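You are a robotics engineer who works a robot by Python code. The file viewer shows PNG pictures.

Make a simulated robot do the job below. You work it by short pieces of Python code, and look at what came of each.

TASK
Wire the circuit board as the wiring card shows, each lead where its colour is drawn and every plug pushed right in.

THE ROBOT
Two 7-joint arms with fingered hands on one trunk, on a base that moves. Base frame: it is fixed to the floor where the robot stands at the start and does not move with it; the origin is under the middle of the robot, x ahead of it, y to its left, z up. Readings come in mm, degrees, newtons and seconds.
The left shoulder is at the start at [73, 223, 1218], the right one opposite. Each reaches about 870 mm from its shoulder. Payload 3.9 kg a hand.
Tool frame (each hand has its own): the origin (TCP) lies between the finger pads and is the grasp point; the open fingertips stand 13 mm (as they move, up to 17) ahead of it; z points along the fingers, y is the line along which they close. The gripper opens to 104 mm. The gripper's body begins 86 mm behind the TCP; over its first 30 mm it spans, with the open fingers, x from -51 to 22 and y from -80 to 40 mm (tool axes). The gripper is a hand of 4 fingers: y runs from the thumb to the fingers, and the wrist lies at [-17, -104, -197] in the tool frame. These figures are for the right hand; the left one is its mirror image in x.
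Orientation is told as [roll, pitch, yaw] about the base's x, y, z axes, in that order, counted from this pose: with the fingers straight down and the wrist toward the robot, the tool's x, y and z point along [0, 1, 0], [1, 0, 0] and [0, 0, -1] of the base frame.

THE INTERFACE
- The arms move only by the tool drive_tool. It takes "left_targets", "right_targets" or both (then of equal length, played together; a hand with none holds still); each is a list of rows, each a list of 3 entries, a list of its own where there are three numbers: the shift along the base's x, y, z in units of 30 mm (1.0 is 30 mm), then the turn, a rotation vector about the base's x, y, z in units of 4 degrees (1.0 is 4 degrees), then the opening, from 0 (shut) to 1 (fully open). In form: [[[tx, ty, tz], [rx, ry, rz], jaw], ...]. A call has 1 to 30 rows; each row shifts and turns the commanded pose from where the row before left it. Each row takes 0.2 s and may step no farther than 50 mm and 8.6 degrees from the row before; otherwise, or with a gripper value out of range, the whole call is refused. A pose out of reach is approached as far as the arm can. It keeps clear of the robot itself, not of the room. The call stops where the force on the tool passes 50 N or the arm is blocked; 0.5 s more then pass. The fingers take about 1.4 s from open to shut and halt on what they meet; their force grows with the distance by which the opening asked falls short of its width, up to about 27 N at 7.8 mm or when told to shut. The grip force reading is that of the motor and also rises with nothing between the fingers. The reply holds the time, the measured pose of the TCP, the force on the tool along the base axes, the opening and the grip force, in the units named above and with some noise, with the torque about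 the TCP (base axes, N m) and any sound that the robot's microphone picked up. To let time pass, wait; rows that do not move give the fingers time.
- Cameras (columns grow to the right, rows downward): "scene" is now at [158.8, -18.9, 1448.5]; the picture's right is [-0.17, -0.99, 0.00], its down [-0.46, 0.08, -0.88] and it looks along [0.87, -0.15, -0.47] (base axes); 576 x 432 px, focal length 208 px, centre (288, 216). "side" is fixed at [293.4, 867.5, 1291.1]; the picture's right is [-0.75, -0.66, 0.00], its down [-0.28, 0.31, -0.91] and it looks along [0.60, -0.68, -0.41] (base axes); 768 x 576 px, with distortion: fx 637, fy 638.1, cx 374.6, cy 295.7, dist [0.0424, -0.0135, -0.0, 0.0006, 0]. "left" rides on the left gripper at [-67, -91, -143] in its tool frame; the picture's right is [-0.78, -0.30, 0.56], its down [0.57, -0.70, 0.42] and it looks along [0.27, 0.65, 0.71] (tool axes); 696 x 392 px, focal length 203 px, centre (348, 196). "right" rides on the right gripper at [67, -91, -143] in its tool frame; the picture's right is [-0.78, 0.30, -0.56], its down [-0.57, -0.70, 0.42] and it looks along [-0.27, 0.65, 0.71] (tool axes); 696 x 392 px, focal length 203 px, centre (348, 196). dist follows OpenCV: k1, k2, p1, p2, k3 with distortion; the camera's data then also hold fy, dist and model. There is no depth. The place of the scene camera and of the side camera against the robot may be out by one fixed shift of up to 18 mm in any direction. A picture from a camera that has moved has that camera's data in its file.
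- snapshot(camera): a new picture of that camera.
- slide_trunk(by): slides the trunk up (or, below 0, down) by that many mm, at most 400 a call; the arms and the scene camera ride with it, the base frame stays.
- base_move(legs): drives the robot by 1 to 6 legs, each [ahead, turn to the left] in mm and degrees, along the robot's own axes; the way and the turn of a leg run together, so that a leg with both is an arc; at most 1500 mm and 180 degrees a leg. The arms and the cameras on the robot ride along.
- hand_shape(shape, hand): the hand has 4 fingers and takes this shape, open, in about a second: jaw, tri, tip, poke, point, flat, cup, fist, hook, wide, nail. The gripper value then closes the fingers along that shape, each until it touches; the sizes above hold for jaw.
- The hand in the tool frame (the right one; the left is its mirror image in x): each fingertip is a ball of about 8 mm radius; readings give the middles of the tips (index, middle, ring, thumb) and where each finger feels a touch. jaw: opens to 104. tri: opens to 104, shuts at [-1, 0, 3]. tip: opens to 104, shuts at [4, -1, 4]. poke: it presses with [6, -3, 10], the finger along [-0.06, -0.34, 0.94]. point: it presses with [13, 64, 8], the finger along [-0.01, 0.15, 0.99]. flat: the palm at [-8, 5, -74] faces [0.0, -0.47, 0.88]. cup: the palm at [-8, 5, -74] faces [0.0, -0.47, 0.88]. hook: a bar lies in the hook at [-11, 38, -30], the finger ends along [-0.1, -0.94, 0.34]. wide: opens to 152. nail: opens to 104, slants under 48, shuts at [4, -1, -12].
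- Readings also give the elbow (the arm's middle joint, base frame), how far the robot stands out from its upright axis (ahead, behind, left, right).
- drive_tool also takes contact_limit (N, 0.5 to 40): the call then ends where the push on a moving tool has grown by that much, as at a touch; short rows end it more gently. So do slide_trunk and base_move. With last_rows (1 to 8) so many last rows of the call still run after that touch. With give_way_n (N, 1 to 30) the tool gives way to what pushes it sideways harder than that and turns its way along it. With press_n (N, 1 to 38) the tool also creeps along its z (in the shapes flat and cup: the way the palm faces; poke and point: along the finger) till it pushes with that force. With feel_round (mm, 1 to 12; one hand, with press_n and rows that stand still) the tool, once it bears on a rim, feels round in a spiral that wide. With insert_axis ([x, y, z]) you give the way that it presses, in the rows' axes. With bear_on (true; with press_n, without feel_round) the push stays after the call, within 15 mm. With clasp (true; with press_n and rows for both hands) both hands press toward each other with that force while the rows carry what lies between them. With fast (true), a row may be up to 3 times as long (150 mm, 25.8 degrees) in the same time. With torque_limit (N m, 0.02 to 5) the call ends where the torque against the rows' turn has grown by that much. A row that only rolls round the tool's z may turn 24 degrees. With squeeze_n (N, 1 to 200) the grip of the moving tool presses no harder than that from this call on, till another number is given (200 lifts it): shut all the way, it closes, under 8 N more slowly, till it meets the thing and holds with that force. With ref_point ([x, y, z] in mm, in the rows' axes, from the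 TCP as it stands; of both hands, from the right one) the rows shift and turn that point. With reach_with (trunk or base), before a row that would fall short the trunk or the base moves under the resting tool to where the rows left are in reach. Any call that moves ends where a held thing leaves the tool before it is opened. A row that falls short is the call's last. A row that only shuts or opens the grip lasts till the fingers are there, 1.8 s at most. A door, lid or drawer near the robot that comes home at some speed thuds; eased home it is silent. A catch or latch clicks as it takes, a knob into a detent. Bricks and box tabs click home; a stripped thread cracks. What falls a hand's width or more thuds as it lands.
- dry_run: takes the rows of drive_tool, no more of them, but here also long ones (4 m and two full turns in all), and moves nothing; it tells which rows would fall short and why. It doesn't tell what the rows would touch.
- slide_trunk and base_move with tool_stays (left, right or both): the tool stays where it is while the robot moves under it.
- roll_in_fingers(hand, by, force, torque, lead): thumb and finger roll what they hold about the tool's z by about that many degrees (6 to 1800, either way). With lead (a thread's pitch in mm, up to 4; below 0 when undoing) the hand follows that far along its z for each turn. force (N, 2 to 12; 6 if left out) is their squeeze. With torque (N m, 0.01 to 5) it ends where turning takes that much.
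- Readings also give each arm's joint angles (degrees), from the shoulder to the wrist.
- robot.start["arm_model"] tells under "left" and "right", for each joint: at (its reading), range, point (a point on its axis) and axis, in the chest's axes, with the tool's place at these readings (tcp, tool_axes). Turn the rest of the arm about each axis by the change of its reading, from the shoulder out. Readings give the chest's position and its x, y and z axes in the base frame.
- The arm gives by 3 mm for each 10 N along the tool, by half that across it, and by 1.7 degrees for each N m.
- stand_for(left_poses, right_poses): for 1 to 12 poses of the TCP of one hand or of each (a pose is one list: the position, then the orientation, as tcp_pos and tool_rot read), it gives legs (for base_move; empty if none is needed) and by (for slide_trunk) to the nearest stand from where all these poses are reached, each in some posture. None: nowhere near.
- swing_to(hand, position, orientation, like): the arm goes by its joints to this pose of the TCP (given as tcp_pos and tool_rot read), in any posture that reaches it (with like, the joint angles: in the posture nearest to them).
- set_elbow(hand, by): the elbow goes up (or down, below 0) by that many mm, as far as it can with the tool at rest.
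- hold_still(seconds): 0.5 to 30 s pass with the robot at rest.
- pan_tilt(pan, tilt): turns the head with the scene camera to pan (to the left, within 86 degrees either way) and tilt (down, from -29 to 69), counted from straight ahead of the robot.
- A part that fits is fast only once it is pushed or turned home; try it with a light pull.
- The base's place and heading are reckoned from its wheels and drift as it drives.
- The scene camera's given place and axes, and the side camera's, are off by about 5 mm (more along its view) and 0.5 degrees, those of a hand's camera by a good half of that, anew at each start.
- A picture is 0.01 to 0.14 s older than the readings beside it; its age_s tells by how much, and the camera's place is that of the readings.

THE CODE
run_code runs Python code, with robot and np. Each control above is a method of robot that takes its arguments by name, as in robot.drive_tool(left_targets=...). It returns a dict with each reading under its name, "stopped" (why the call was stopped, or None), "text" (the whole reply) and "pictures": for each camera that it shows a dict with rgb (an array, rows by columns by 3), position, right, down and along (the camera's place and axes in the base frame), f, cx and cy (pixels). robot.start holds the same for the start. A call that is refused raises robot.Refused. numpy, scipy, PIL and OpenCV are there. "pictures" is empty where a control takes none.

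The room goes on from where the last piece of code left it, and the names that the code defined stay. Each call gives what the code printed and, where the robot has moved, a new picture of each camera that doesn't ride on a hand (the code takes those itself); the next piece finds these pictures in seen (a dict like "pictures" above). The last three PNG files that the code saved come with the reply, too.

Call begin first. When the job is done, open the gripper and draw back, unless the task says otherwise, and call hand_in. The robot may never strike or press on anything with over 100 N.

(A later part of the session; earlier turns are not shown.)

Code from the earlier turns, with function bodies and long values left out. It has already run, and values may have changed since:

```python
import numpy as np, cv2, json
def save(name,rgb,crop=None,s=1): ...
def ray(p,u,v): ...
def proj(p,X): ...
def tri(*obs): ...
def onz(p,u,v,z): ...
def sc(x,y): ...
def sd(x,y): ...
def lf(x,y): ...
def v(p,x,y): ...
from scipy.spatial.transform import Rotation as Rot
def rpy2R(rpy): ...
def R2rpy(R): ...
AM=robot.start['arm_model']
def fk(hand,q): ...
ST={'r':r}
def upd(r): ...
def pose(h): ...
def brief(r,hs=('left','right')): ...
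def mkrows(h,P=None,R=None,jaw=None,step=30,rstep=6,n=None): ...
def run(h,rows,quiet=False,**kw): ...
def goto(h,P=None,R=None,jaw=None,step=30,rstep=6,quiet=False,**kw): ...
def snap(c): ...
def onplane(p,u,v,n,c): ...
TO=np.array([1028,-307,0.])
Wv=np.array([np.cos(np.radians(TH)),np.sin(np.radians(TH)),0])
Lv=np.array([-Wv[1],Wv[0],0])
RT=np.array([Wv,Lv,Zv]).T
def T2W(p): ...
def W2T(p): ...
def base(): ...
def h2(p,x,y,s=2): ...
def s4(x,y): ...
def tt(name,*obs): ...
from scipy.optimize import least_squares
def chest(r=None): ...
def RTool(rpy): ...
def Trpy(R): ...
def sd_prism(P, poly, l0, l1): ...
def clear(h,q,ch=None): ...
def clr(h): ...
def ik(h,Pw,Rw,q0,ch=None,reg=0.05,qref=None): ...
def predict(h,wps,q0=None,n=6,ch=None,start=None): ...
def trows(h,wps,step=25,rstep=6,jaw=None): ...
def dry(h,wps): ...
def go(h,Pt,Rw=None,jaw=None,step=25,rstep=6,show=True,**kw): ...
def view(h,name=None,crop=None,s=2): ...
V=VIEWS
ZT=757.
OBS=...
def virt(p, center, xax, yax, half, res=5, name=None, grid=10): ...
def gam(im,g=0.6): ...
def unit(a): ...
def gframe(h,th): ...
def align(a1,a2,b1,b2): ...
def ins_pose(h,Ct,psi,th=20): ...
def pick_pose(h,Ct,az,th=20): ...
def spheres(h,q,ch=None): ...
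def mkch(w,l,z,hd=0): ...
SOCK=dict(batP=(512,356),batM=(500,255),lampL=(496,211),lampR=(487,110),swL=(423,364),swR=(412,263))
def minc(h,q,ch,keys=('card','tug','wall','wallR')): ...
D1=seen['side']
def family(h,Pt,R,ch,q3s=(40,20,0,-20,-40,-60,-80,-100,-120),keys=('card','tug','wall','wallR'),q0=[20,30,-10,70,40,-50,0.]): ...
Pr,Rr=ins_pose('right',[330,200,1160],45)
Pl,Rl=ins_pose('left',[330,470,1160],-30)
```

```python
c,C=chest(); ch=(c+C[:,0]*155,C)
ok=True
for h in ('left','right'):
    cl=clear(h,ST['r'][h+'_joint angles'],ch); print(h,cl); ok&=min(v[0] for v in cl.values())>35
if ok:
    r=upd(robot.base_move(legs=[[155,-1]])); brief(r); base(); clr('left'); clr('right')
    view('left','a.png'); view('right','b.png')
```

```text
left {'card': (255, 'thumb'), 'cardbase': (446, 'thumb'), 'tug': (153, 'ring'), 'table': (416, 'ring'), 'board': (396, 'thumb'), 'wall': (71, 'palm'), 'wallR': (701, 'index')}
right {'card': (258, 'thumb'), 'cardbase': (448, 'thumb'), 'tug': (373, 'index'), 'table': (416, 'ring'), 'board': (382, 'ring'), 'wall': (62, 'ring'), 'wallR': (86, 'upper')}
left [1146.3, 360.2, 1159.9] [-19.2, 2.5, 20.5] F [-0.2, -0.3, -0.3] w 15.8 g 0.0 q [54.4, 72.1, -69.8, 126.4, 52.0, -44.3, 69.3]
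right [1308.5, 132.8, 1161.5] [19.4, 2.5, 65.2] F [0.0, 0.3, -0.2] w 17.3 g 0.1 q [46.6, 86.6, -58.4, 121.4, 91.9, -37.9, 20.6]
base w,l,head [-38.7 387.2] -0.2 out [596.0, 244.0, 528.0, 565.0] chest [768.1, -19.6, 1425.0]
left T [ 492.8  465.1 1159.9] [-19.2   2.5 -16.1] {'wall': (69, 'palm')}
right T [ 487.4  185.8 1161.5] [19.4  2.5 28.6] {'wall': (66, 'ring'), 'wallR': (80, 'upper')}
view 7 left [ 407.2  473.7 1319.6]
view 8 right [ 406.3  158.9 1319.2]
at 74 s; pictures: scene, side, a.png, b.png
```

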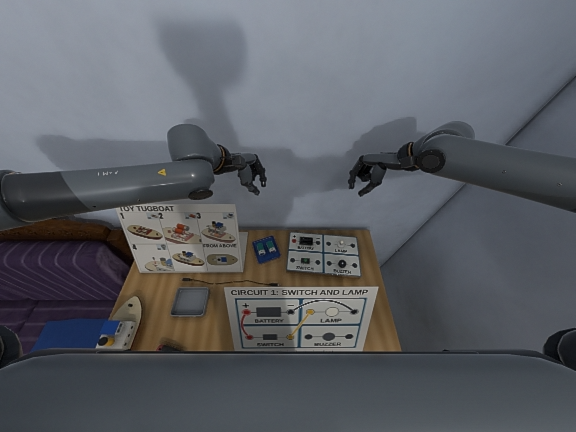

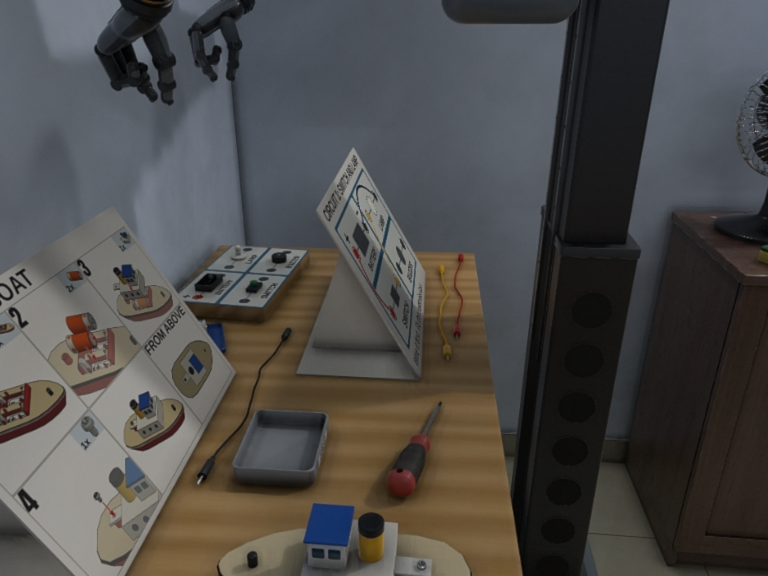

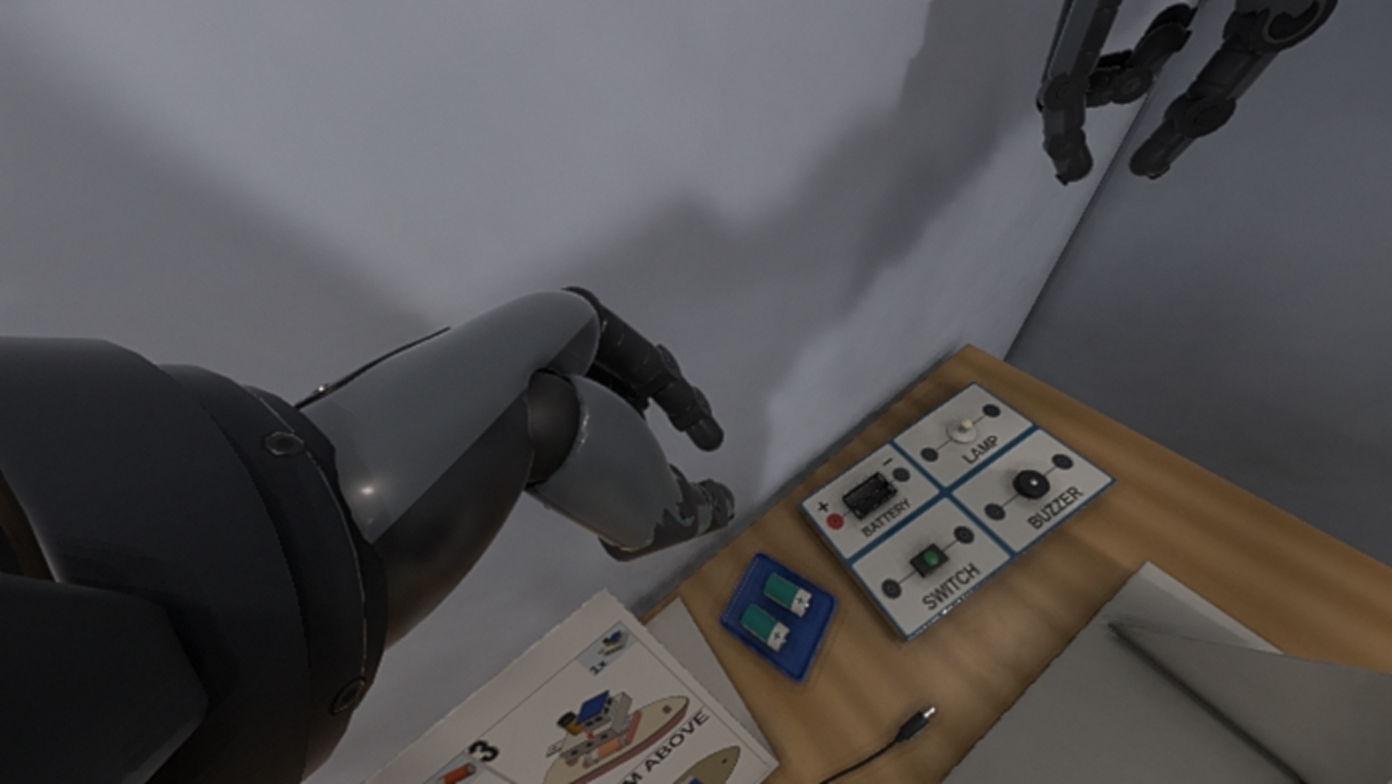

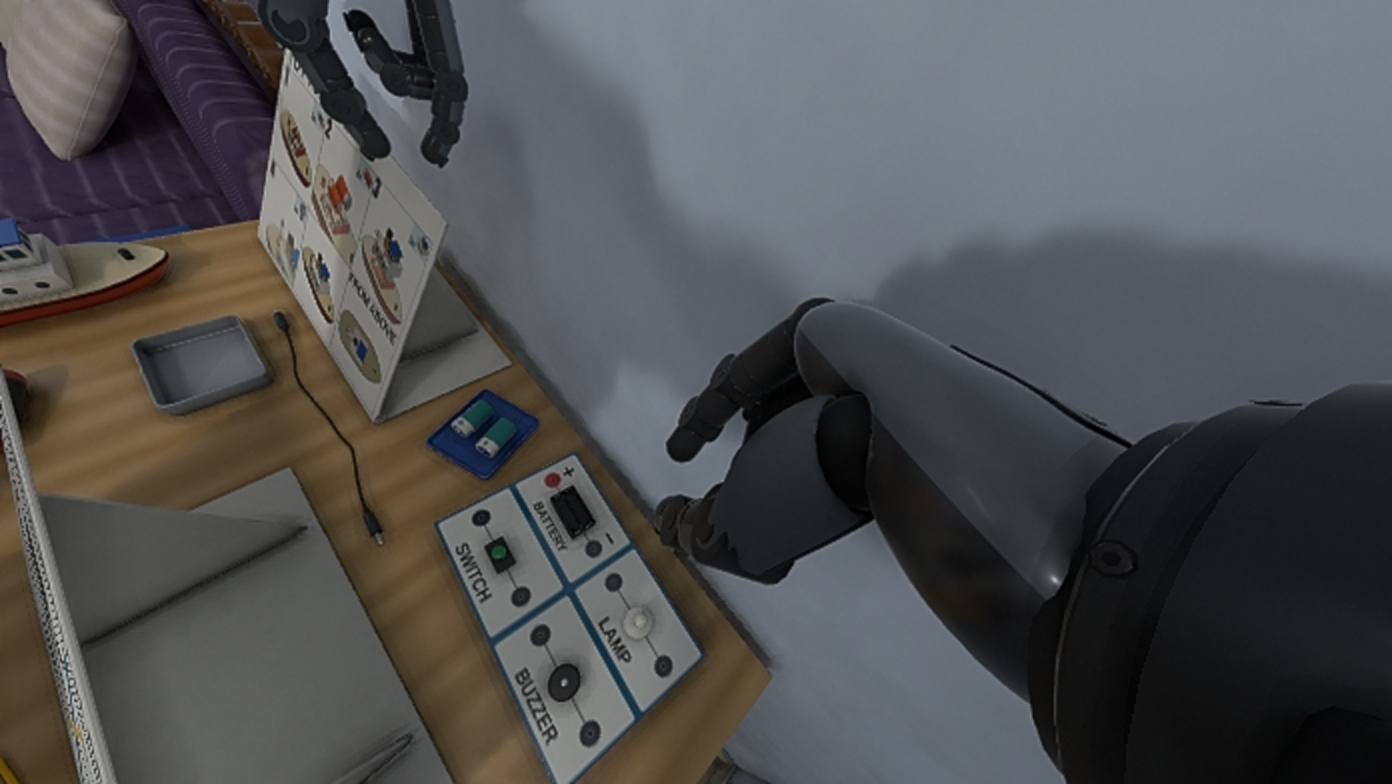

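```python
OBS['card']=([(98,ZT),(249,1026),(256,1024),(288,ZT)],132,556)
r=upd(robot.slide_trunk(by=-55)); base(); brief(r)
def ip(h,s,z,psi,th=20,dw=0,dl=0):
    Pt,R=ins_pose(h,[SOCK[s][0]+dw,SOCK[s][1]+dl,z],psi,th); return Pt.round(1),R
for h,s,psi in [('right','lampL',20),('right','lampR',20),('right','swL',60),('left','batP',-10),('left','swR',-60),('left','batM',-25)]:
    print(h,s); predict(h,[ip(h,s,960,psi),ip(h,s,811,psi)])
```

```text
base w,l,head [-38.7 387.3] -0.2 out [594.0, 244.0, 528.0, 565.0] chest [767.0, -20.5, 1368.6]
left [1144.3, 359.3, 1106.1] [-19.3, 2.4, 20.4] F [0.2, -0.6, 0.6] w 15.8 g 0.0 q [54.3, 72.0, -69.7, 126.4, 52.0, -44.3, 69.2]
right [1307.2, 131.3, 1106.1] [19.5, 2.4, 65.2] F [-0.2, 0.2, -0.1] w 17.3 g 0.1 q [46.4, 86.5, -58.1, 121.4, 91.9, -38.0, 20.5]
right lampL
-> [497.  205.5 961. ] err 0.0 q [ 24.  66. -58. 112.  33. -35.  68.] {'wall': (68, 'palm')}
-> [497.  205.5 812. ] err 0.0 q [ 20.  47. -62.  84.  23. -21.  64.] {'card': (46, 'fore'), 'table': (66, 'ring'), 'board': (32, 'ring'), 'wall': (71, 'index')}
right lampR
-> [488.  104.5 961. ] err 0.0 q [ 23.  79. -58. 110.  49. -23.  56.] {'wall': (69, 'palm'), 'wallR': (75, 'upper')}
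-> [488.  104.5 812. ] err 0.0 q [ 21.  58. -64.  84.  43. -12.  49.] {'table': (66, 'ring'), 'board': (33, 'thumb')}
right swL
-> [427.3 360.4 961. ] err 0.0 q [ 42.  55. -72. 113.  58. -36.  30.] {'wall': (75, 'ring')}
-> [427.3 360.4 812. ] err 0.0 q [ 37.  40. -80.  87.  60. -22.  17.] {'card': (42, 'fore'), 'table': (66, 'ring'), 'board': (32, 'ring')}
left batP
-> [512.  361.6 961. ] err 0.0 q [ 44.  38. -76. 101.  14. -57. 101.] {'wall': (56, 'index')}
-> [512.  361.6 812. ] err 0.0 q [ 36.  24. -81.  71.   0. -38. 108.] {'card': (27, 'fore'), 'table': (66, 'ring'), 'board': (33, 'thumb'), 'wall': (56, 'index')}
left swR
-> [416.3 266.6 961. ] err 0.0 q [ 55.  34. -85. 103.  43. -37.  54.] {'wall': (79, 'palm')}
-> [416.3 266.6 812. ] err 0.0 q [ 46.  20. -92.  75.  40. -21.  47.] {'card': (48, 'fore'), 'table': (66, 'ring'), 'board': (32, 'ring')}
left batM
-> [501.5 260.4 961. ] err 0.0 q [ 51.  25. -80.  91.  21. -51.  91.] {'wall': (63, 'palm')}
-> [501.5 260.4 812. ] err 0.0 q [ 42.  10. -85.  58.   9. -31.  94.] {'card': (38, 'fore'), 'table': (66, 'ring'), 'board': (32, 'ring'), 'wall': (63, 'palm')}
at 76 s; pictures: scene, side
```

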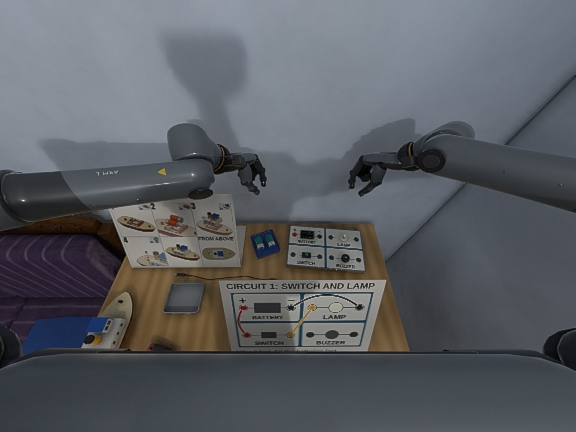

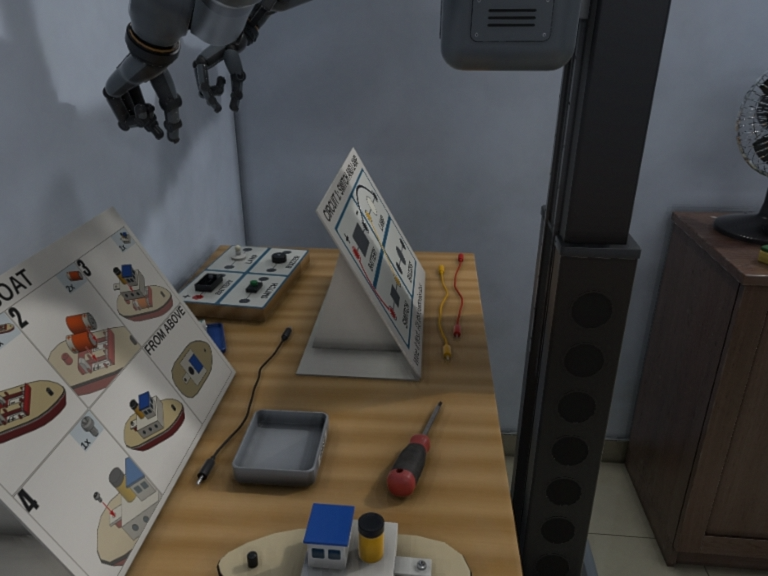

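```python
def pathclear(h,Pt,Rw,n=5,keys=('card','tug','wall','wallR','board','table')):
    q=np.array(ST['r'][h+'_joint angles'],float); p0,Ra=pose(h); Pw=T2W(Pt); rv=Rot.from_matrix(Rw@Ra.T).as_rotvec(); w=(1e9,);em=0
    for t in np.linspace(0,1,n+1)[1:]:
        q,e=ik(h,p0+(Pw-p0)*t,Rot.from_rotvec(rv*t).as_matrix()@Ra,q); em=max(em,e); w=min(w,minc(h,q,None,keys))
    return w,em
def status(h):
    r=ST['r']; print(h,'T',W2T(pose(h)[0]),Trpy(pose(h)[1]),'clear',minc(h,r[h+'_joint angles'],None),'q',np.round(r[h+'_joint angles']).astype(int),'F',(RT.T@np.array(r.get(h+'_mean force',r[h+'_ft_force']))).round(1),'w',r[h+'_width'],'g',r[h+'_finger_force'])
def sgo(h,Pt,Rw=None,lim=20,keys=('card','tug','wall','wallR','board','table'),**kw):
    Rw=pose(h)[1] if Rw is None else Rw
    w,e=pathclear(h,Pt,Rw,keys=keys)
    if w[0]<lim or e>2: raise Exception(f'unsafe {h} {Pt} {w} {e}')
    r=go(h,Pt,Rw,show=False,**kw)
    if r['stopped']: raise Exception('stopped')
    status(h); return r
def settle(t=0.5): return upd(robot.hold_still(seconds=t))
CAL=[]
for a in [('lampL',960,20),('lampL',870,20),('lampR',860,20),('lampR',850,60,20,-20),('swR',870,70),('lampR',850,30,-15,0,-40),('lampL',900,95,10,-60)]:
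    sgo('right',*ip('right',*a)); settle(); p=view('right'); CAL.append(len(V)-1)
save('a.png',V[CAL[2]]['rgb'],None,2);save('b.png',V[CAL[4]]['rgb'],None,2);save('c.png',V[CAL[5]]['rgb'],None,2)
```

```text
right T [496.1 202.7 962.4] [19.3  2.4  4.7] clear (70, 'wall', 'index') q [ 27  68 -61 112  33 -34  70] F [ 0.3 -0.5  0.1] w 17.3 g 0.1
view 9 right [ 412.   211.7 1122.7]
right T [497.4 207.3 869.3] [19.2  2.4  4.9] clear (70, 'wall', 'index') q [ 22  55 -62  96  25 -27  68] F [-0.2  0.6 -0.8] w 17.3 g 0.0
view 10 right [ 413.4  216.  1028.9]
right T [488.4 106.  859.7] [19.2  2.4  4.9] clear (79, 'wall', 'index') q [ 24  66 -68  93  37 -14  61] F [-0.3 -1.1  0.3] w 17.3 g 0.0
view 11 right [ 403.4  116.  1018.9]
right T [472.1 107.2 852.6] [19.6  2.4 44.9] clear (49, 'wall', 'housing') q [  67   56 -134   72   32   33   68] F [ 0.2 -0.4 -0.6] w 17.3 g 0.0
view 12 right [ 401.8   58.6 1012.2]
right T [414.4 258.6 871.3] [19.   2.1 54.8] clear (81, 'card', 'cam') q [  70   55 -126   93   24   13   68] F [-0.3  0.1  0.2] w 17.3 g 0.1
view 13 right [ 352.4  199.5 1030. ]
right T [489.5  66.4 853.1] [-14.4  -6.9  16.3] clear (70, 'card', 'fore') q [ 16  63 -64  92 -16 -28  76] F [-0.3 -0.  -0.1] w 17.3 g 0.0
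view 14 right [361.2 133.1 963.8]
right T [439.6 209.7 902.8] [ 9.8  0.  79.7] clear (57, 'wall', 'housing') q [  77   56 -131   84    5   32   65] F [-0.3 -1.  -1.2] w 17.3 g 0.1
view 15 right [ 384.7  127.6 1055.9]
at 92 s; pictures: scene, side, a.png, b.png, c.png
```

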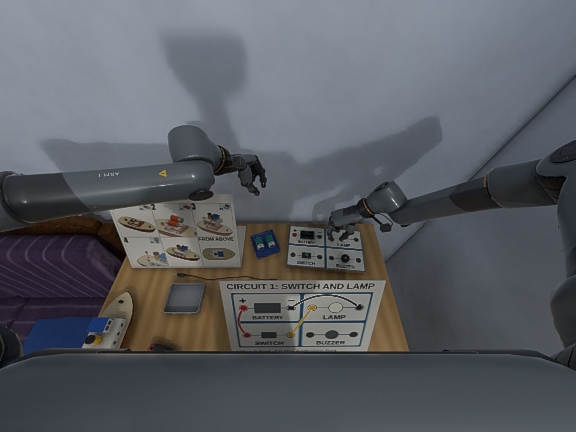

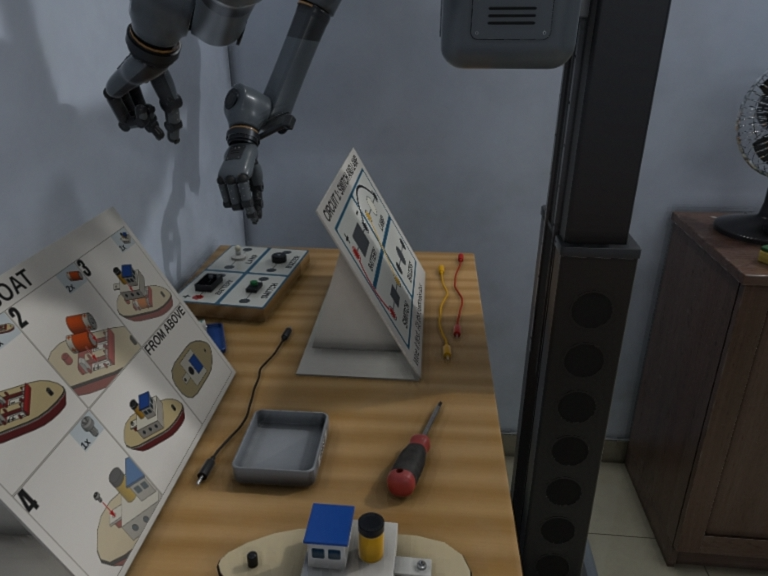

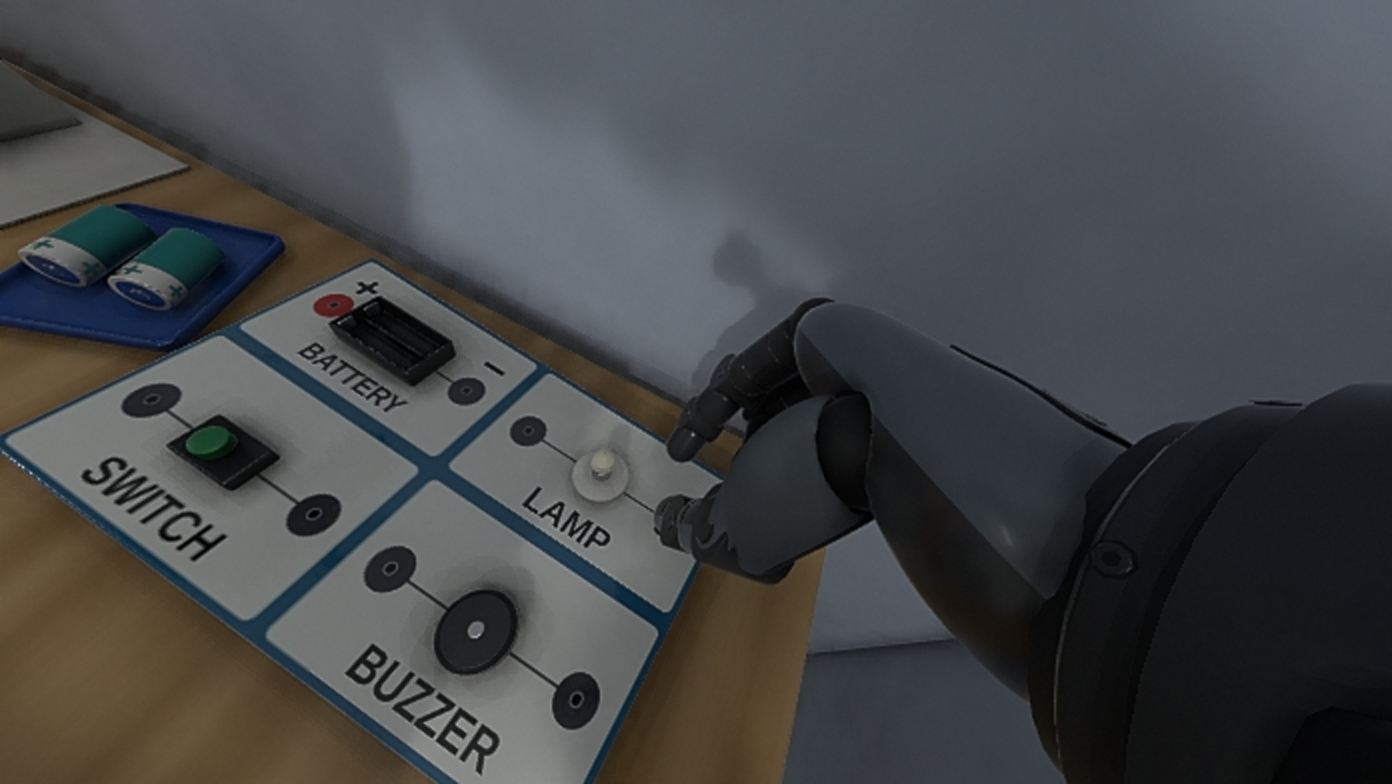

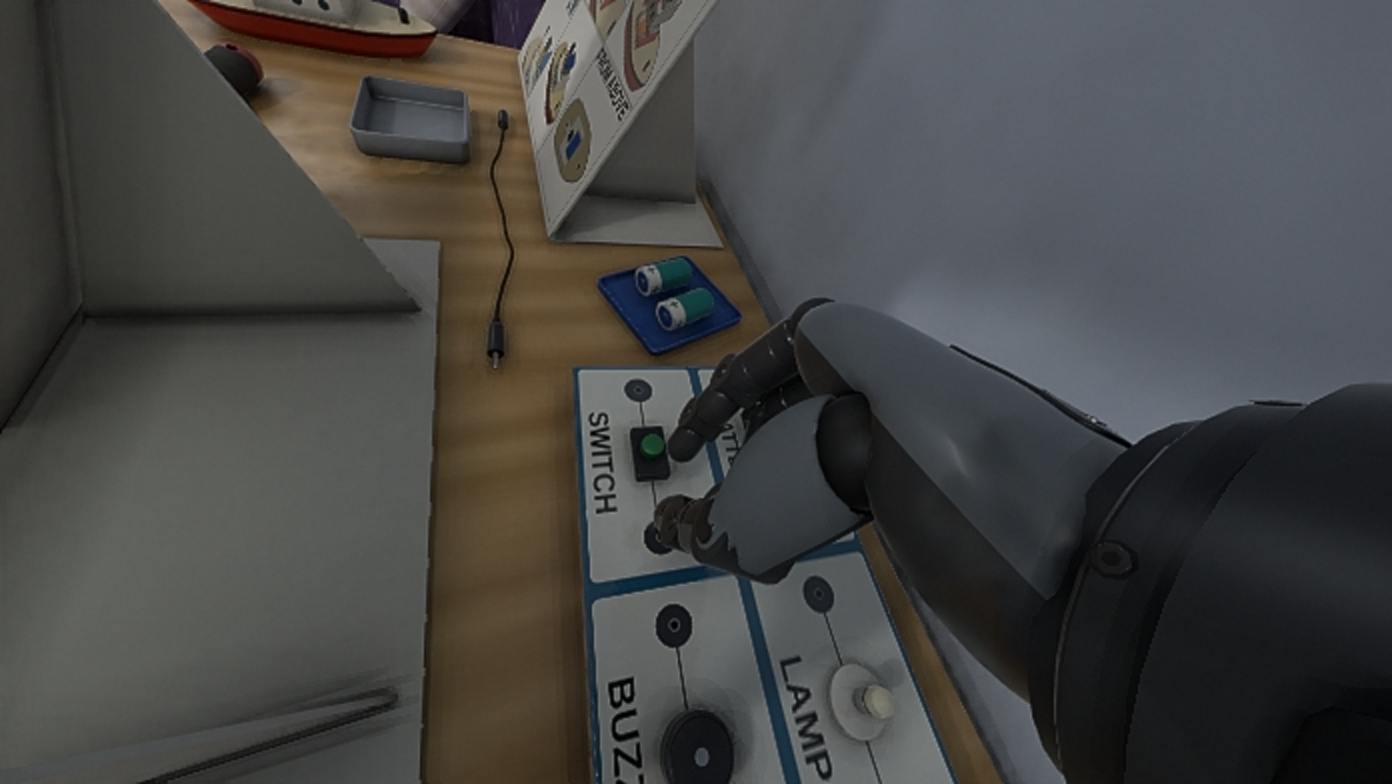

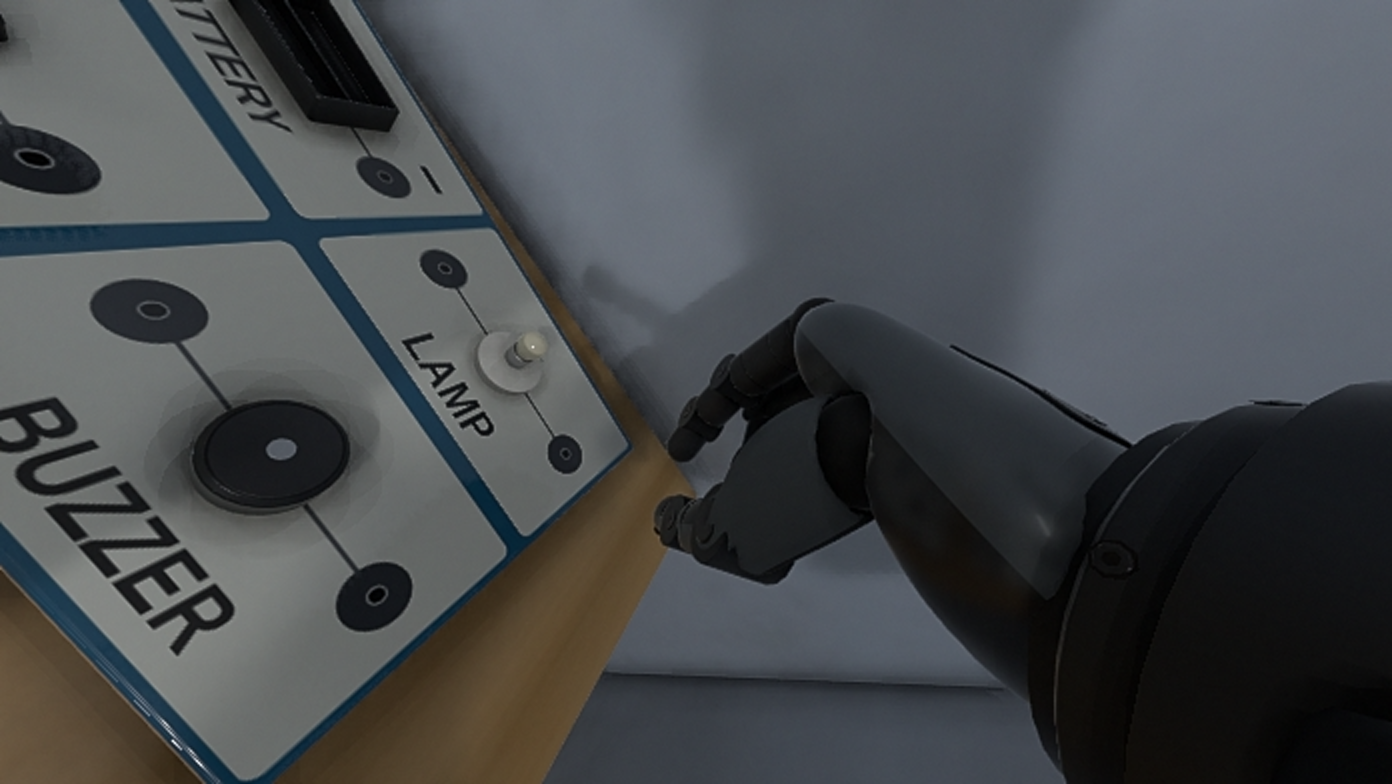

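```python
sgo('right',*ip('right','lampR',1000,45,20,-30))
for a in [('batP',980,-20,20,-30),('batP',900,-20,20,-10),('batM',870,-25),('swL',880,-55),('swR',860,-60),('swL',870,-70,-10,20,30),('batP',880,-45,-10,-20,30),('batP',900,-15,20,-10)]:
    sgo('left',*ip('left',*a)); settle(); p=view('left'); CAL.append(len(V)-1)
save('a.png',V[CAL[-6]]['rgb'],None,2);save('b.png',V[CAL[-3]]['rgb'],None,2);save('c.png',V[CAL[-2]]['rgb'],None,2)
```

```text
right T [ 459.9  106.  1001.9] [19.   1.8 29.7] clear (92, 'wall', 'ring') q [  85   85 -133  103    9   18   95] F [ 0.2 -0.6  0.5] w 17.3 g 0.1
left T [482.9 362.4 981.2] [-19.1   2.8  -4.9] clear (85, 'wall', 'index') q [ 44  43 -76 110  20 -55  93] F [ 0.6 -1.1  0. ] w 15.8 g 0.0
view 16 left [ 397.9  352.2 1141.9]
left T [501.3 361.7 904.8] [-19.6   2.3  -5.1] clear (65, 'wall', 'index') q [ 41  37 -79  94  14 -44  93] F [-0.5 -0.3  0.4] w 15.8 g 0.0
view 17 left [ 415.7  353.7 1065.2]
left T [504.6 260.4 869.1] [-19.5   2.1  -9.4] clear (62, 'wall', 'palm') q [ 45  18 -83  74  14 -40  92] F [ 0.3 -0.5  0. ] w 15.8 g 0.1
view 18 left [ 418.7  259.8 1030.4]
left T [426.3 368.6 881.4] [-19.2   2.1 -39.9] clear (74, 'tug', 'housing') q [ 54  45 -99  99  29 -19  69] F [-0.1  0.9 -0.4] w 15.8 g 0.1
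view 19 left [ 351.3  411.2 1041.3]
left T [414.9 266.2 857.4] [-19.    2.5 -44.9] clear (71, 'card', 'cam') q [  57   26 -101   85   34  -20   66] F [ 0.5  0.3 -0.2] w 15.8 g 0.1
view 20 left [ 344.5  312.5 1018.3]
left T [446.1 393.7 874. ] [  9.8  -5.4 -55.8] clear (40, 'card', 'cam') q [ 47  45 -95  98  -3 -28  61] F [-1.4  0.2 -0.2] w 15.8 g 0.2
view 21 left [315.2 426.9 994.6]
left T [495.7 390.7 885.9] [  9.4  -5.4 -30.9] clear (74, 'card', 'fore') q [ 44  37 -88  94   0 -48  72] F [0.4 0.1 0. ] w 15.8 g 0.0
view 22 left [ 362.1  366.6 1007. ]
left T [503.5 361.5 900. ] [-19.2   2.4   0.8] clear (63, 'wall', 'index') q [ 36  33 -74  93  10 -50  94] F [-0.4 -0.9  0.6] w 15.8 g 0.0
view 23 left [ 419.3  344.3 1058.3]
at 111 s; pictures: scene, side, a.png, b.png, c.png
```

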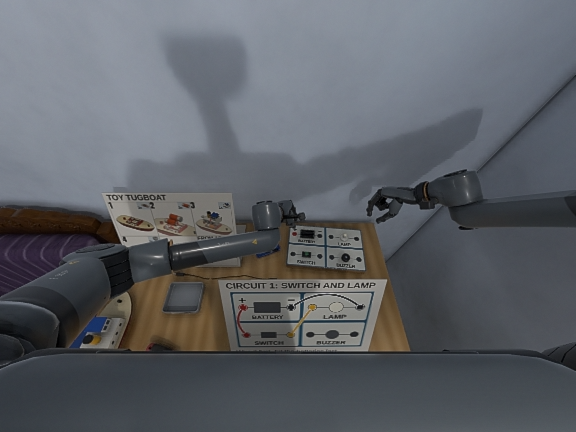

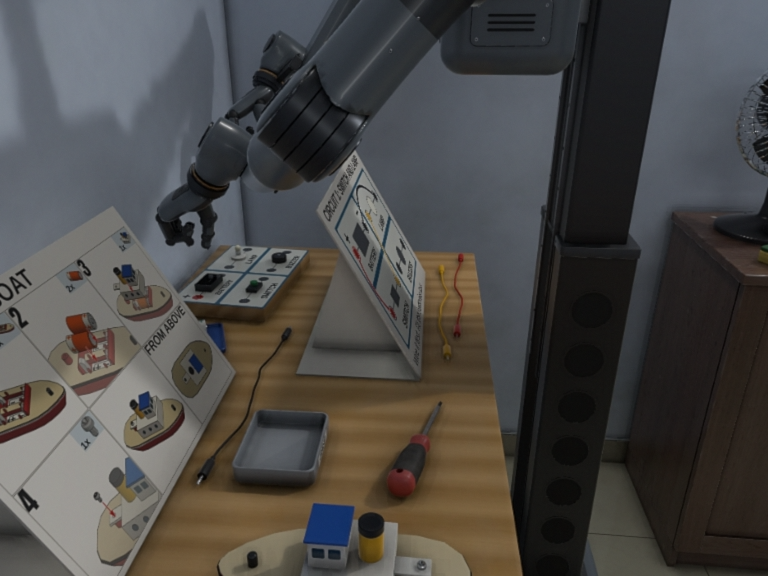

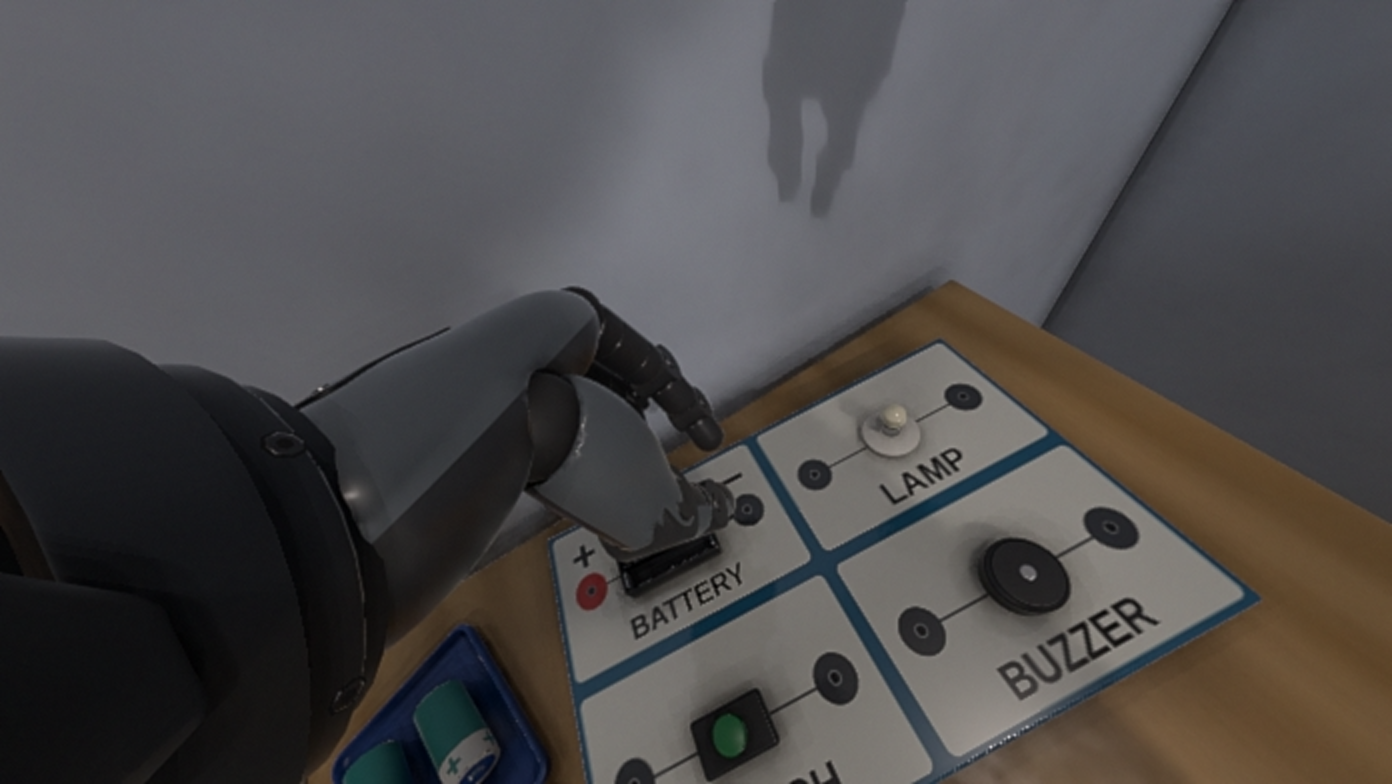

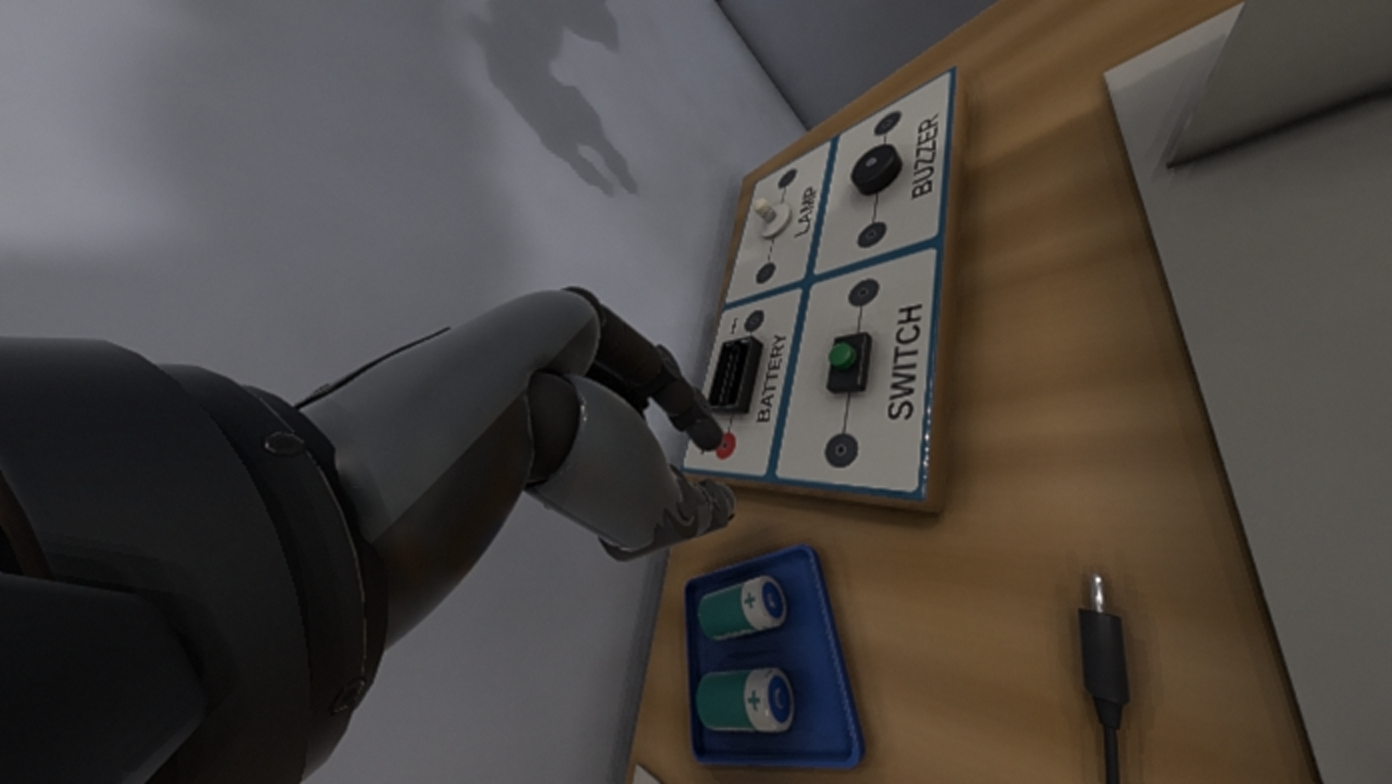

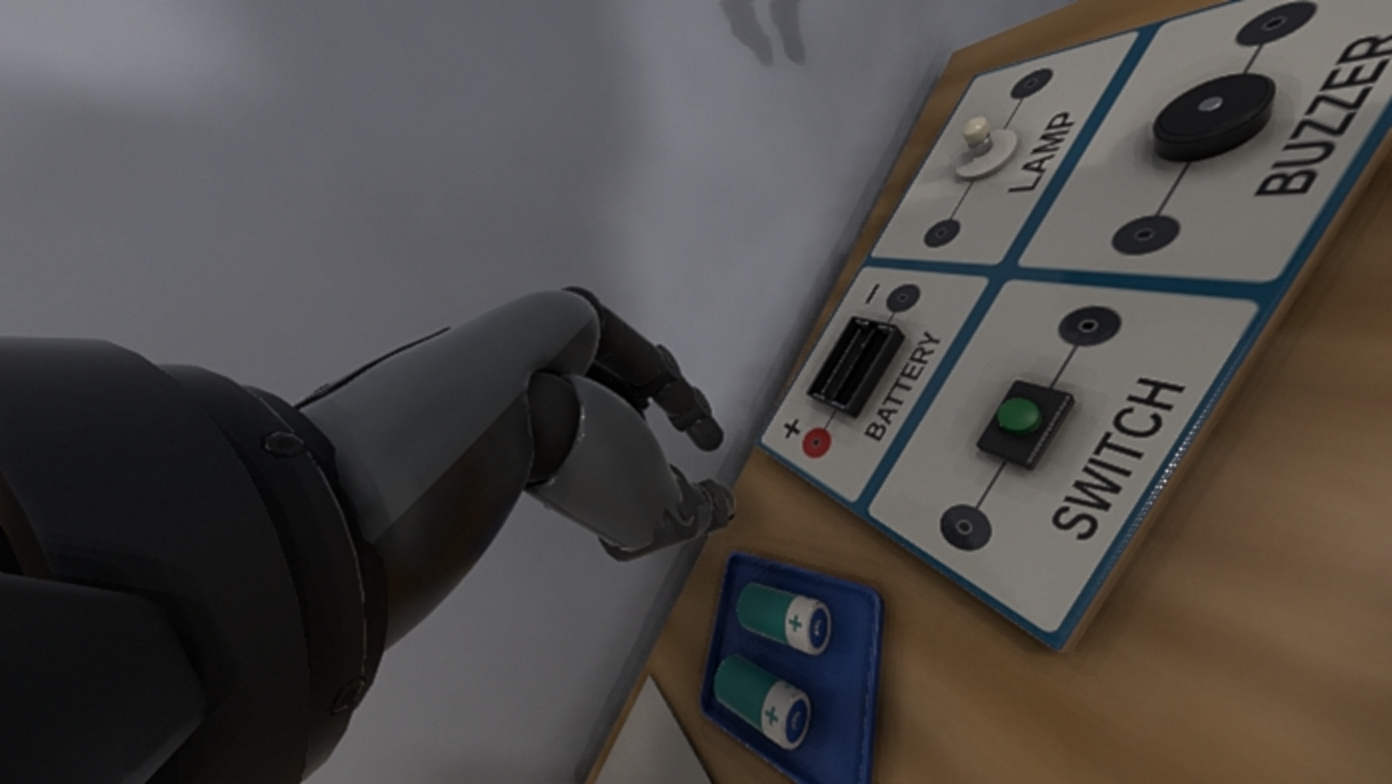

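```python
SOCK.update(bzL=(408,219),bzR=(398,119))
SK={k:np.array([v[0],v[1],791.]) for k,v in SOCK.items()}
def rect(p,Ct,half,res):
    xs=np.arange(-half,half+1e-6,1/res); X,Y=np.meshgrid(xs,xs)
    P=T2W(Ct)+X[...,None]*(-Lv)+Y[...,None]*(-Wv)-p['position']
    z=P@p['along']; u=p['cx']+p['f']*(P@p['right'])/z; vv=p['cy']+p['f']*(P@p['down'])/z
    ok=(u>1)&(u<694)&(vv>1)&(vv<390)&(z>0)
    return cv2.remap(np.ascontiguousarray(p['rgb']),u.astype('f4'),vv.astype('f4'),cv2.INTER_CUBIC),ok
def detect(p,Ct,half=22,res=4,dbg=None):
    im,ok=rect(p,Ct,half,res); g=im[...,1].astype('f4')
    if ok.mean()<0.6: return None
    hi=np.percentile(g[ok],80); lo=np.percentile(g[ok],12); th=(hi+lo)/2
    m=((g<th)&ok).astype('u1'); m=cv2.morphologyEx(m,cv2.MORPH_CLOSE,np.ones((5,5),'u1'))
    cs,_=cv2.findContours(m,cv2.RETR_EXTERNAL,cv2.CHAIN_APPROX_NONE); m=np.zeros_like(m); cv2.drawContours(m,cs,-1,1,-1)
    dt=cv2.distanceTransform(m,cv2.DIST_L2,5); yy,xx=np.indices(dt.shape); c0=half*res
    dt[np.hypot(xx-c0,yy-c0)>13*res]=0
    cy,cx=np.unravel_index(dt.argmax(),dt.shape); r0=dt.max()/res
    if not 8.5<r0<12.5: return None
    from scipy.ndimage import map_coordinates as mc
    c=np.array([cx,cy],float)
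    for it in range(2):
        pts=[]; rs=np.arange(6.5,15.5,0.1)*res
        for a in np.radians(np.arange(0,360,6)):
            xs=c[0]+rs*np.cos(a); ys=c[1]+rs*np.sin(a); pr_=mc(g,[ys,xs],order=1,mode='nearest')
            if mc(ok.astype('f4'),[ys,xs],order=0).min()<1: continue
            a0=pr_[:10].mean(); a1=pr_[-12:].mean()
            if a1-a0<0.6*(hi-lo): continue
            i=np.argmax(pr_>(a0+a1)/2); pts.append((xs[i],ys[i]))
        if len(pts)<36: return None
        pts=np.array(pts); s=least_squares(lambda x:np.hypot(*(pts-x[:2]).T)-x[2],[*c,11*res],loss='soft_l1',f_scale=1); c=s.x[:2]
    e=np.sqrt(np.mean(s.fun**2))/res
    if e>0.5: return None
    X=np.array(Ct)+np.array([-(c[1]-c0)/res,-(c[0]-c0)/res,0])
    return proj(p,T2W(X)),X,s.x[2]/res,e
OBSV=[]
for i in CAL:
    row=[]
    for k in SK:
        d=detect(V[i],SK[k])
        if d: OBSV.append((i,k,d[0])); row.append(f'{k}:{d[1][0]:.1f},{d[1][1]:.1f} r{d[2]:.1f}')
    print(i,V[i]['hand'][0],row)
def corr(p,x):
    Rc=np.array([p['right'],p['down'],p['along']]).T; U,_,Vt=np.linalg.svd(Rc); Rc=U@Vt
    Rn=Rc@Rot.from_rotvec(np.radians(x[:3])).as_matrix(); q=dict(p)
    q['position']=p['position']+Rc@x[3:6]; q['right'],q['down'],q['along']=Rn.T
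    if len(x)>6: q['f']=p['f']*(1+x[6]/100)
    return q
KS=list(SK)
def resid(x,prior=True):
    out=[]; pc={i:corr(V[i],x[0:7] if V[i]['hand']=='right' else x[7:14]) for i in CAL}
    for i,k,uv in OBSV:
        j=KS.index(k); out+=list(proj(pc[i],T2W([x[17+2*j],x[18+2*j],x[14]+x[15]*(x[17+2*j]-450)/100+x[16]*(x[18+2*j]-240)/100]))-uv)
    if prior: out+=list(x[3:6]/15)+list(x[10:13]/15)+[x[6],x[13],x[15],x[16]]
    return np.array(out)
x0=np.r_[np.zeros(14),791,0,0,np.array([SK[k][:2] for k in KS]).ravel()]
s=least_squares(resid,x0,loss='soft_l1',f_scale=0.5); XC=s.x
print(XC[:7].round(2),XC[7:14].round(2),XC[14:17].round(2)); print({k:XC[17+2*j:19+2*j].round(1) for j,k in enumerate(KS)})
rr=resid(XC,False).reshape(-1,2); print('rms',np.sqrt((rr**2).mean()))
for i in CAL: 
    m=[j for j,o in enumerate(OBSV) if o[0]==i]; print(i,rr[m].mean(0).round(2),rr[m].std(0).round(2))
```

```text
9 r ['batP:512.4,351.8 r10.0', 'batM:503.6,248.4 r10.0', 'lampL:499.6,202.6 r10.1', 'lampR:490.6,99.2 r10.1', 'swL:422.9,359.3 r10.0', 'swR:414.0,255.8 r10.0', 'bzL:410.0,210.2 r10.0']
10 r ['batP:512.3,352.2 r10.0', 'batM:503.4,248.7 r10.1', 'lampR:490.5,99.7 r10.1', 'swL:422.7,359.6 r10.1', 'swR:413.9,256.1 r10.0', 'bzL:409.9,210.4 r10.0']
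11 r ['batP:510.1,350.8 r10.0', 'batM:501.4,247.8 r10.0', 'lampL:497.7,202.5 r10.0', 'swL:421.2,357.8 r10.0', 'swR:412.5,255.0 r10.0', 'bzL:408.7,209.7 r10.0', 'bzR:400.1,107.1 r10.0']
12 r ['batM:503.3,246.4 r10.0', 'lampL:499.4,200.7 r10.0', 'swL:422.7,357.8 r9.9', 'swR:414.0,253.9 r10.0', 'bzL:410.1,208.1 r10.0']
13 r ['lampL:498.8,201.2 r10.1', 'swL:422.4,357.9 r10.0', 'bzL:409.7,208.8 r9.9']
14 r ['batM:501.5,247.3 r10.1', 'lampL:497.6,201.8 r10.1', 'lampR:488.9,98.7 r10.0', 'bzL:408.3,209.1 r10.1', 'bzR:399.6,106.0 r10.0']
15 r ['swL:424.7,356.3 r9.9', 'swR:416.2,252.7 r10.0', 'bzL:412.4,206.9 r10.0']
16 l ['batP:518.6,351.9 r9.8', 'batM:509.6,248.4 r9.8', 'lampL:505.7,202.6 r9.8', 'swL:428.9,359.5 r9.9', 'swR:420.0,256.0 r9.9', 'bzL:416.1,210.3 r9.9']
17 l ['batP:517.2,351.2 r9.9', 'batM:508.5,247.7 r9.9', 'lampL:504.7,201.9 r10.0', 'swL:427.7,358.8 r10.0', 'swR:418.9,255.4 r10.0', 'bzL:415.0,209.7 r10.0']
18 l ['batP:519.2,351.6 r10.0', 'lampL:506.2,202.0 r10.0', 'swR:420.4,255.5 r10.0', 'bzL:416.4,209.7 r10.0']
19 l ['batM:509.4,248.8 r9.8', 'lampL:505.3,203.0 r9.7', 'lampR:496.6,99.9 r9.8', 'swL:428.3,359.9 r9.9', 'swR:419.5,256.5 r9.7', 'bzL:415.6,210.8 r9.7']
20 l ['batP:516.3,350.0 r10.0', 'swL:426.6,357.6 r10.0', 'bzL:414.1,208.2 r9.8']
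21 l ['batP:516.8,349.8 r9.9', 'lampL:504.0,200.5 r9.8', 'swL:427.0,357.7 r9.9', 'swR:418.2,254.4 r9.8', 'bzL:414.3,208.7 r9.7']
22 l ['batP:518.0,349.8 r9.9', 'batM:509.1,246.2 r10.0', 'lampL:505.1,200.6 r9.9', 'swL:428.3,357.6 r10.0', 'swR:419.4,254.2 r10.0', 'bzL:415.4,208.5 r10.0']
23 l ['batP:517.9,352.0 r9.8', 'batM:509.1,249.2 r9.8', 'lampL:505.3,203.8 r9.9', 'lampR:496.5,101.2 r9.9', 'swL:428.9,359.5 r9.9', 'swR:420.1,256.8 r9.9', 'bzL:416.2,211.4 r9.9']
[-0.26  0.09  0.17  0.7  -2.85  2.41 -0.01] [ 0.18  0.08  0.17  0.83  3.32 -1.17 -0.18] [7.8955e+02 2.5000e-01 5.0000e-02]
{'batP': array([515.5, 352.1]), 'batM': array([506.2, 248.7]), 'lampL': array([502.1, 202.9]), 'lampR': array([493.3,  99.4]), 'swL': array([425.8, 360.2]), 'swR': array([416.7, 256.7]), 'bzL': array([412.5, 210.9]), 'bzR': array([403.2, 107.1])}
rms 0.4612444281440262
9 [-0.22  0.04] [0.03 0.19]
10 [-0.02  0.4 ] [0.06 0.21]
11 [ 0.35 -0.56] [0.19 0.27]
12 [-0.05  0.11] [0.02 0.05]
13 [0.88 0.05] [0.08 0.12]
14 [-0.22  0.09] [0.12 0.22]
15 [-0.22 -0.44] [0.06 0.18]
16 [-0.02  0.22] [0.09 0.05]
17 [-1.15 -0.45] [0.29 0.23]
18 [0.43 0.96] [0.08 0.04]
19 [ 0.71 -0.47] [0.17 0.28]
20 [-0.5   0.14] [0.18 0.26]
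21 [-0.  -0.1] [0.09 0.11]
22 [-0.12  0.32] [0.13 0.08]
23 [ 0.27 -0.25] [0.3  0.29]
at 111 s; pictures: none, as the robot has not moved
```

```python
CAMX={'right':XC[0:7].copy(),'left':XC[7:14].copy()}
ZB=789.6
SK={k:np.array([*XC[17+2*j:19+2*j],ZB]) for j,k in enumerate(KS)}
SOCK={k:tuple(v[:2]) for k,v in SK.items()}
def cal(p): return corr(p,CAMX[p['hand']])
def tc(name,*obs):
    return tt(name,*[h2(cal(V[i]),x,y) for i,x,y in obs])
tc('btn',(11,211,440),(18,730,736),(22,1017,414),(21,842,354))
tc('bulb',(11,603,460),(18,893,415),(22,974,129),(14,532,346))
tc('holder FR top',(11,411,371),(14,313,97),(22,905,327))
tc('black tip',(13,495,368),(21,1098,573))
tc('card base RL',(13,440,240),(8,290,467))
tc('table BR',(18,950,280),(8,773,676),(22,950,52))
tc('tug base rear',(11,190,168),(13,722,247))
sgo('left',*ip('left','batP',1110,-30,20,-90,100)); sgo('right',*ip('right','lampL',1110,45,20,-90,0))
r=upd(robot.base_move(legs=[[-210,0]])); base(); status('left'); status('right')
```

```text
btn [421.3 308.1 804.1] [0.1, 0.5, 0.6, 0.9]
bulb [497.5 151.2 813.3] [0.9, 1.1, 0.2, 0.6]
holder FR top [491.6 273.  802.3] [3.1, 1.3, 3.2]
black tip [330.6 407.3 766. ] [0.0, 0.0]
card base RL [292.3 551.2 766.7] [0.1, 0.1]
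table BR [589.9  -2.2 761. ] [0.8, 1.0, 0.5]
tug base rear [578.7 574.9 754. ] [0.4, 0.4]
left T [ 425.3  456.1 1111.6] [-19.6   2.3 -14.9] clear (135, 'tug', 'ring') q [ 44  76 -62 140  44 -51  77] F [ 0.1 -0.1 -0.4] w 15.8 g 0.1
right T [ 413.3  199.1 1111.2] [19.1  2.4 29.7] clear (97, 'wallR', 'upper') q [ 112   94 -142  119  -40   18  151] F [-0.3  0.5 -0.1] w 17.3 g 0.0
base w,l,head [-255.6  387. ] -0.1 out [522.0, 241.0, 540.0, 555.0] chest [594.5, -148.1, 1363.7]
left T [ 211.2  456.9 1111.9] [-19.5   2.4 -14.8] clear (97, 'card', 'ring') q [ 44  76 -62 139  43 -51  77] F [-0.8  0.6 -0.3] w 15.8 g 0.1
right T [ 197.9  199.1 1111.1] [19.2  2.4 29.7] clear (96, 'wallR', 'upper') q [ 111   94 -142  119  -40   18  151] F [ 1.  -1.3  0.7] w 17.3 g 0.0
at 118 s; pictures: scene, side
```

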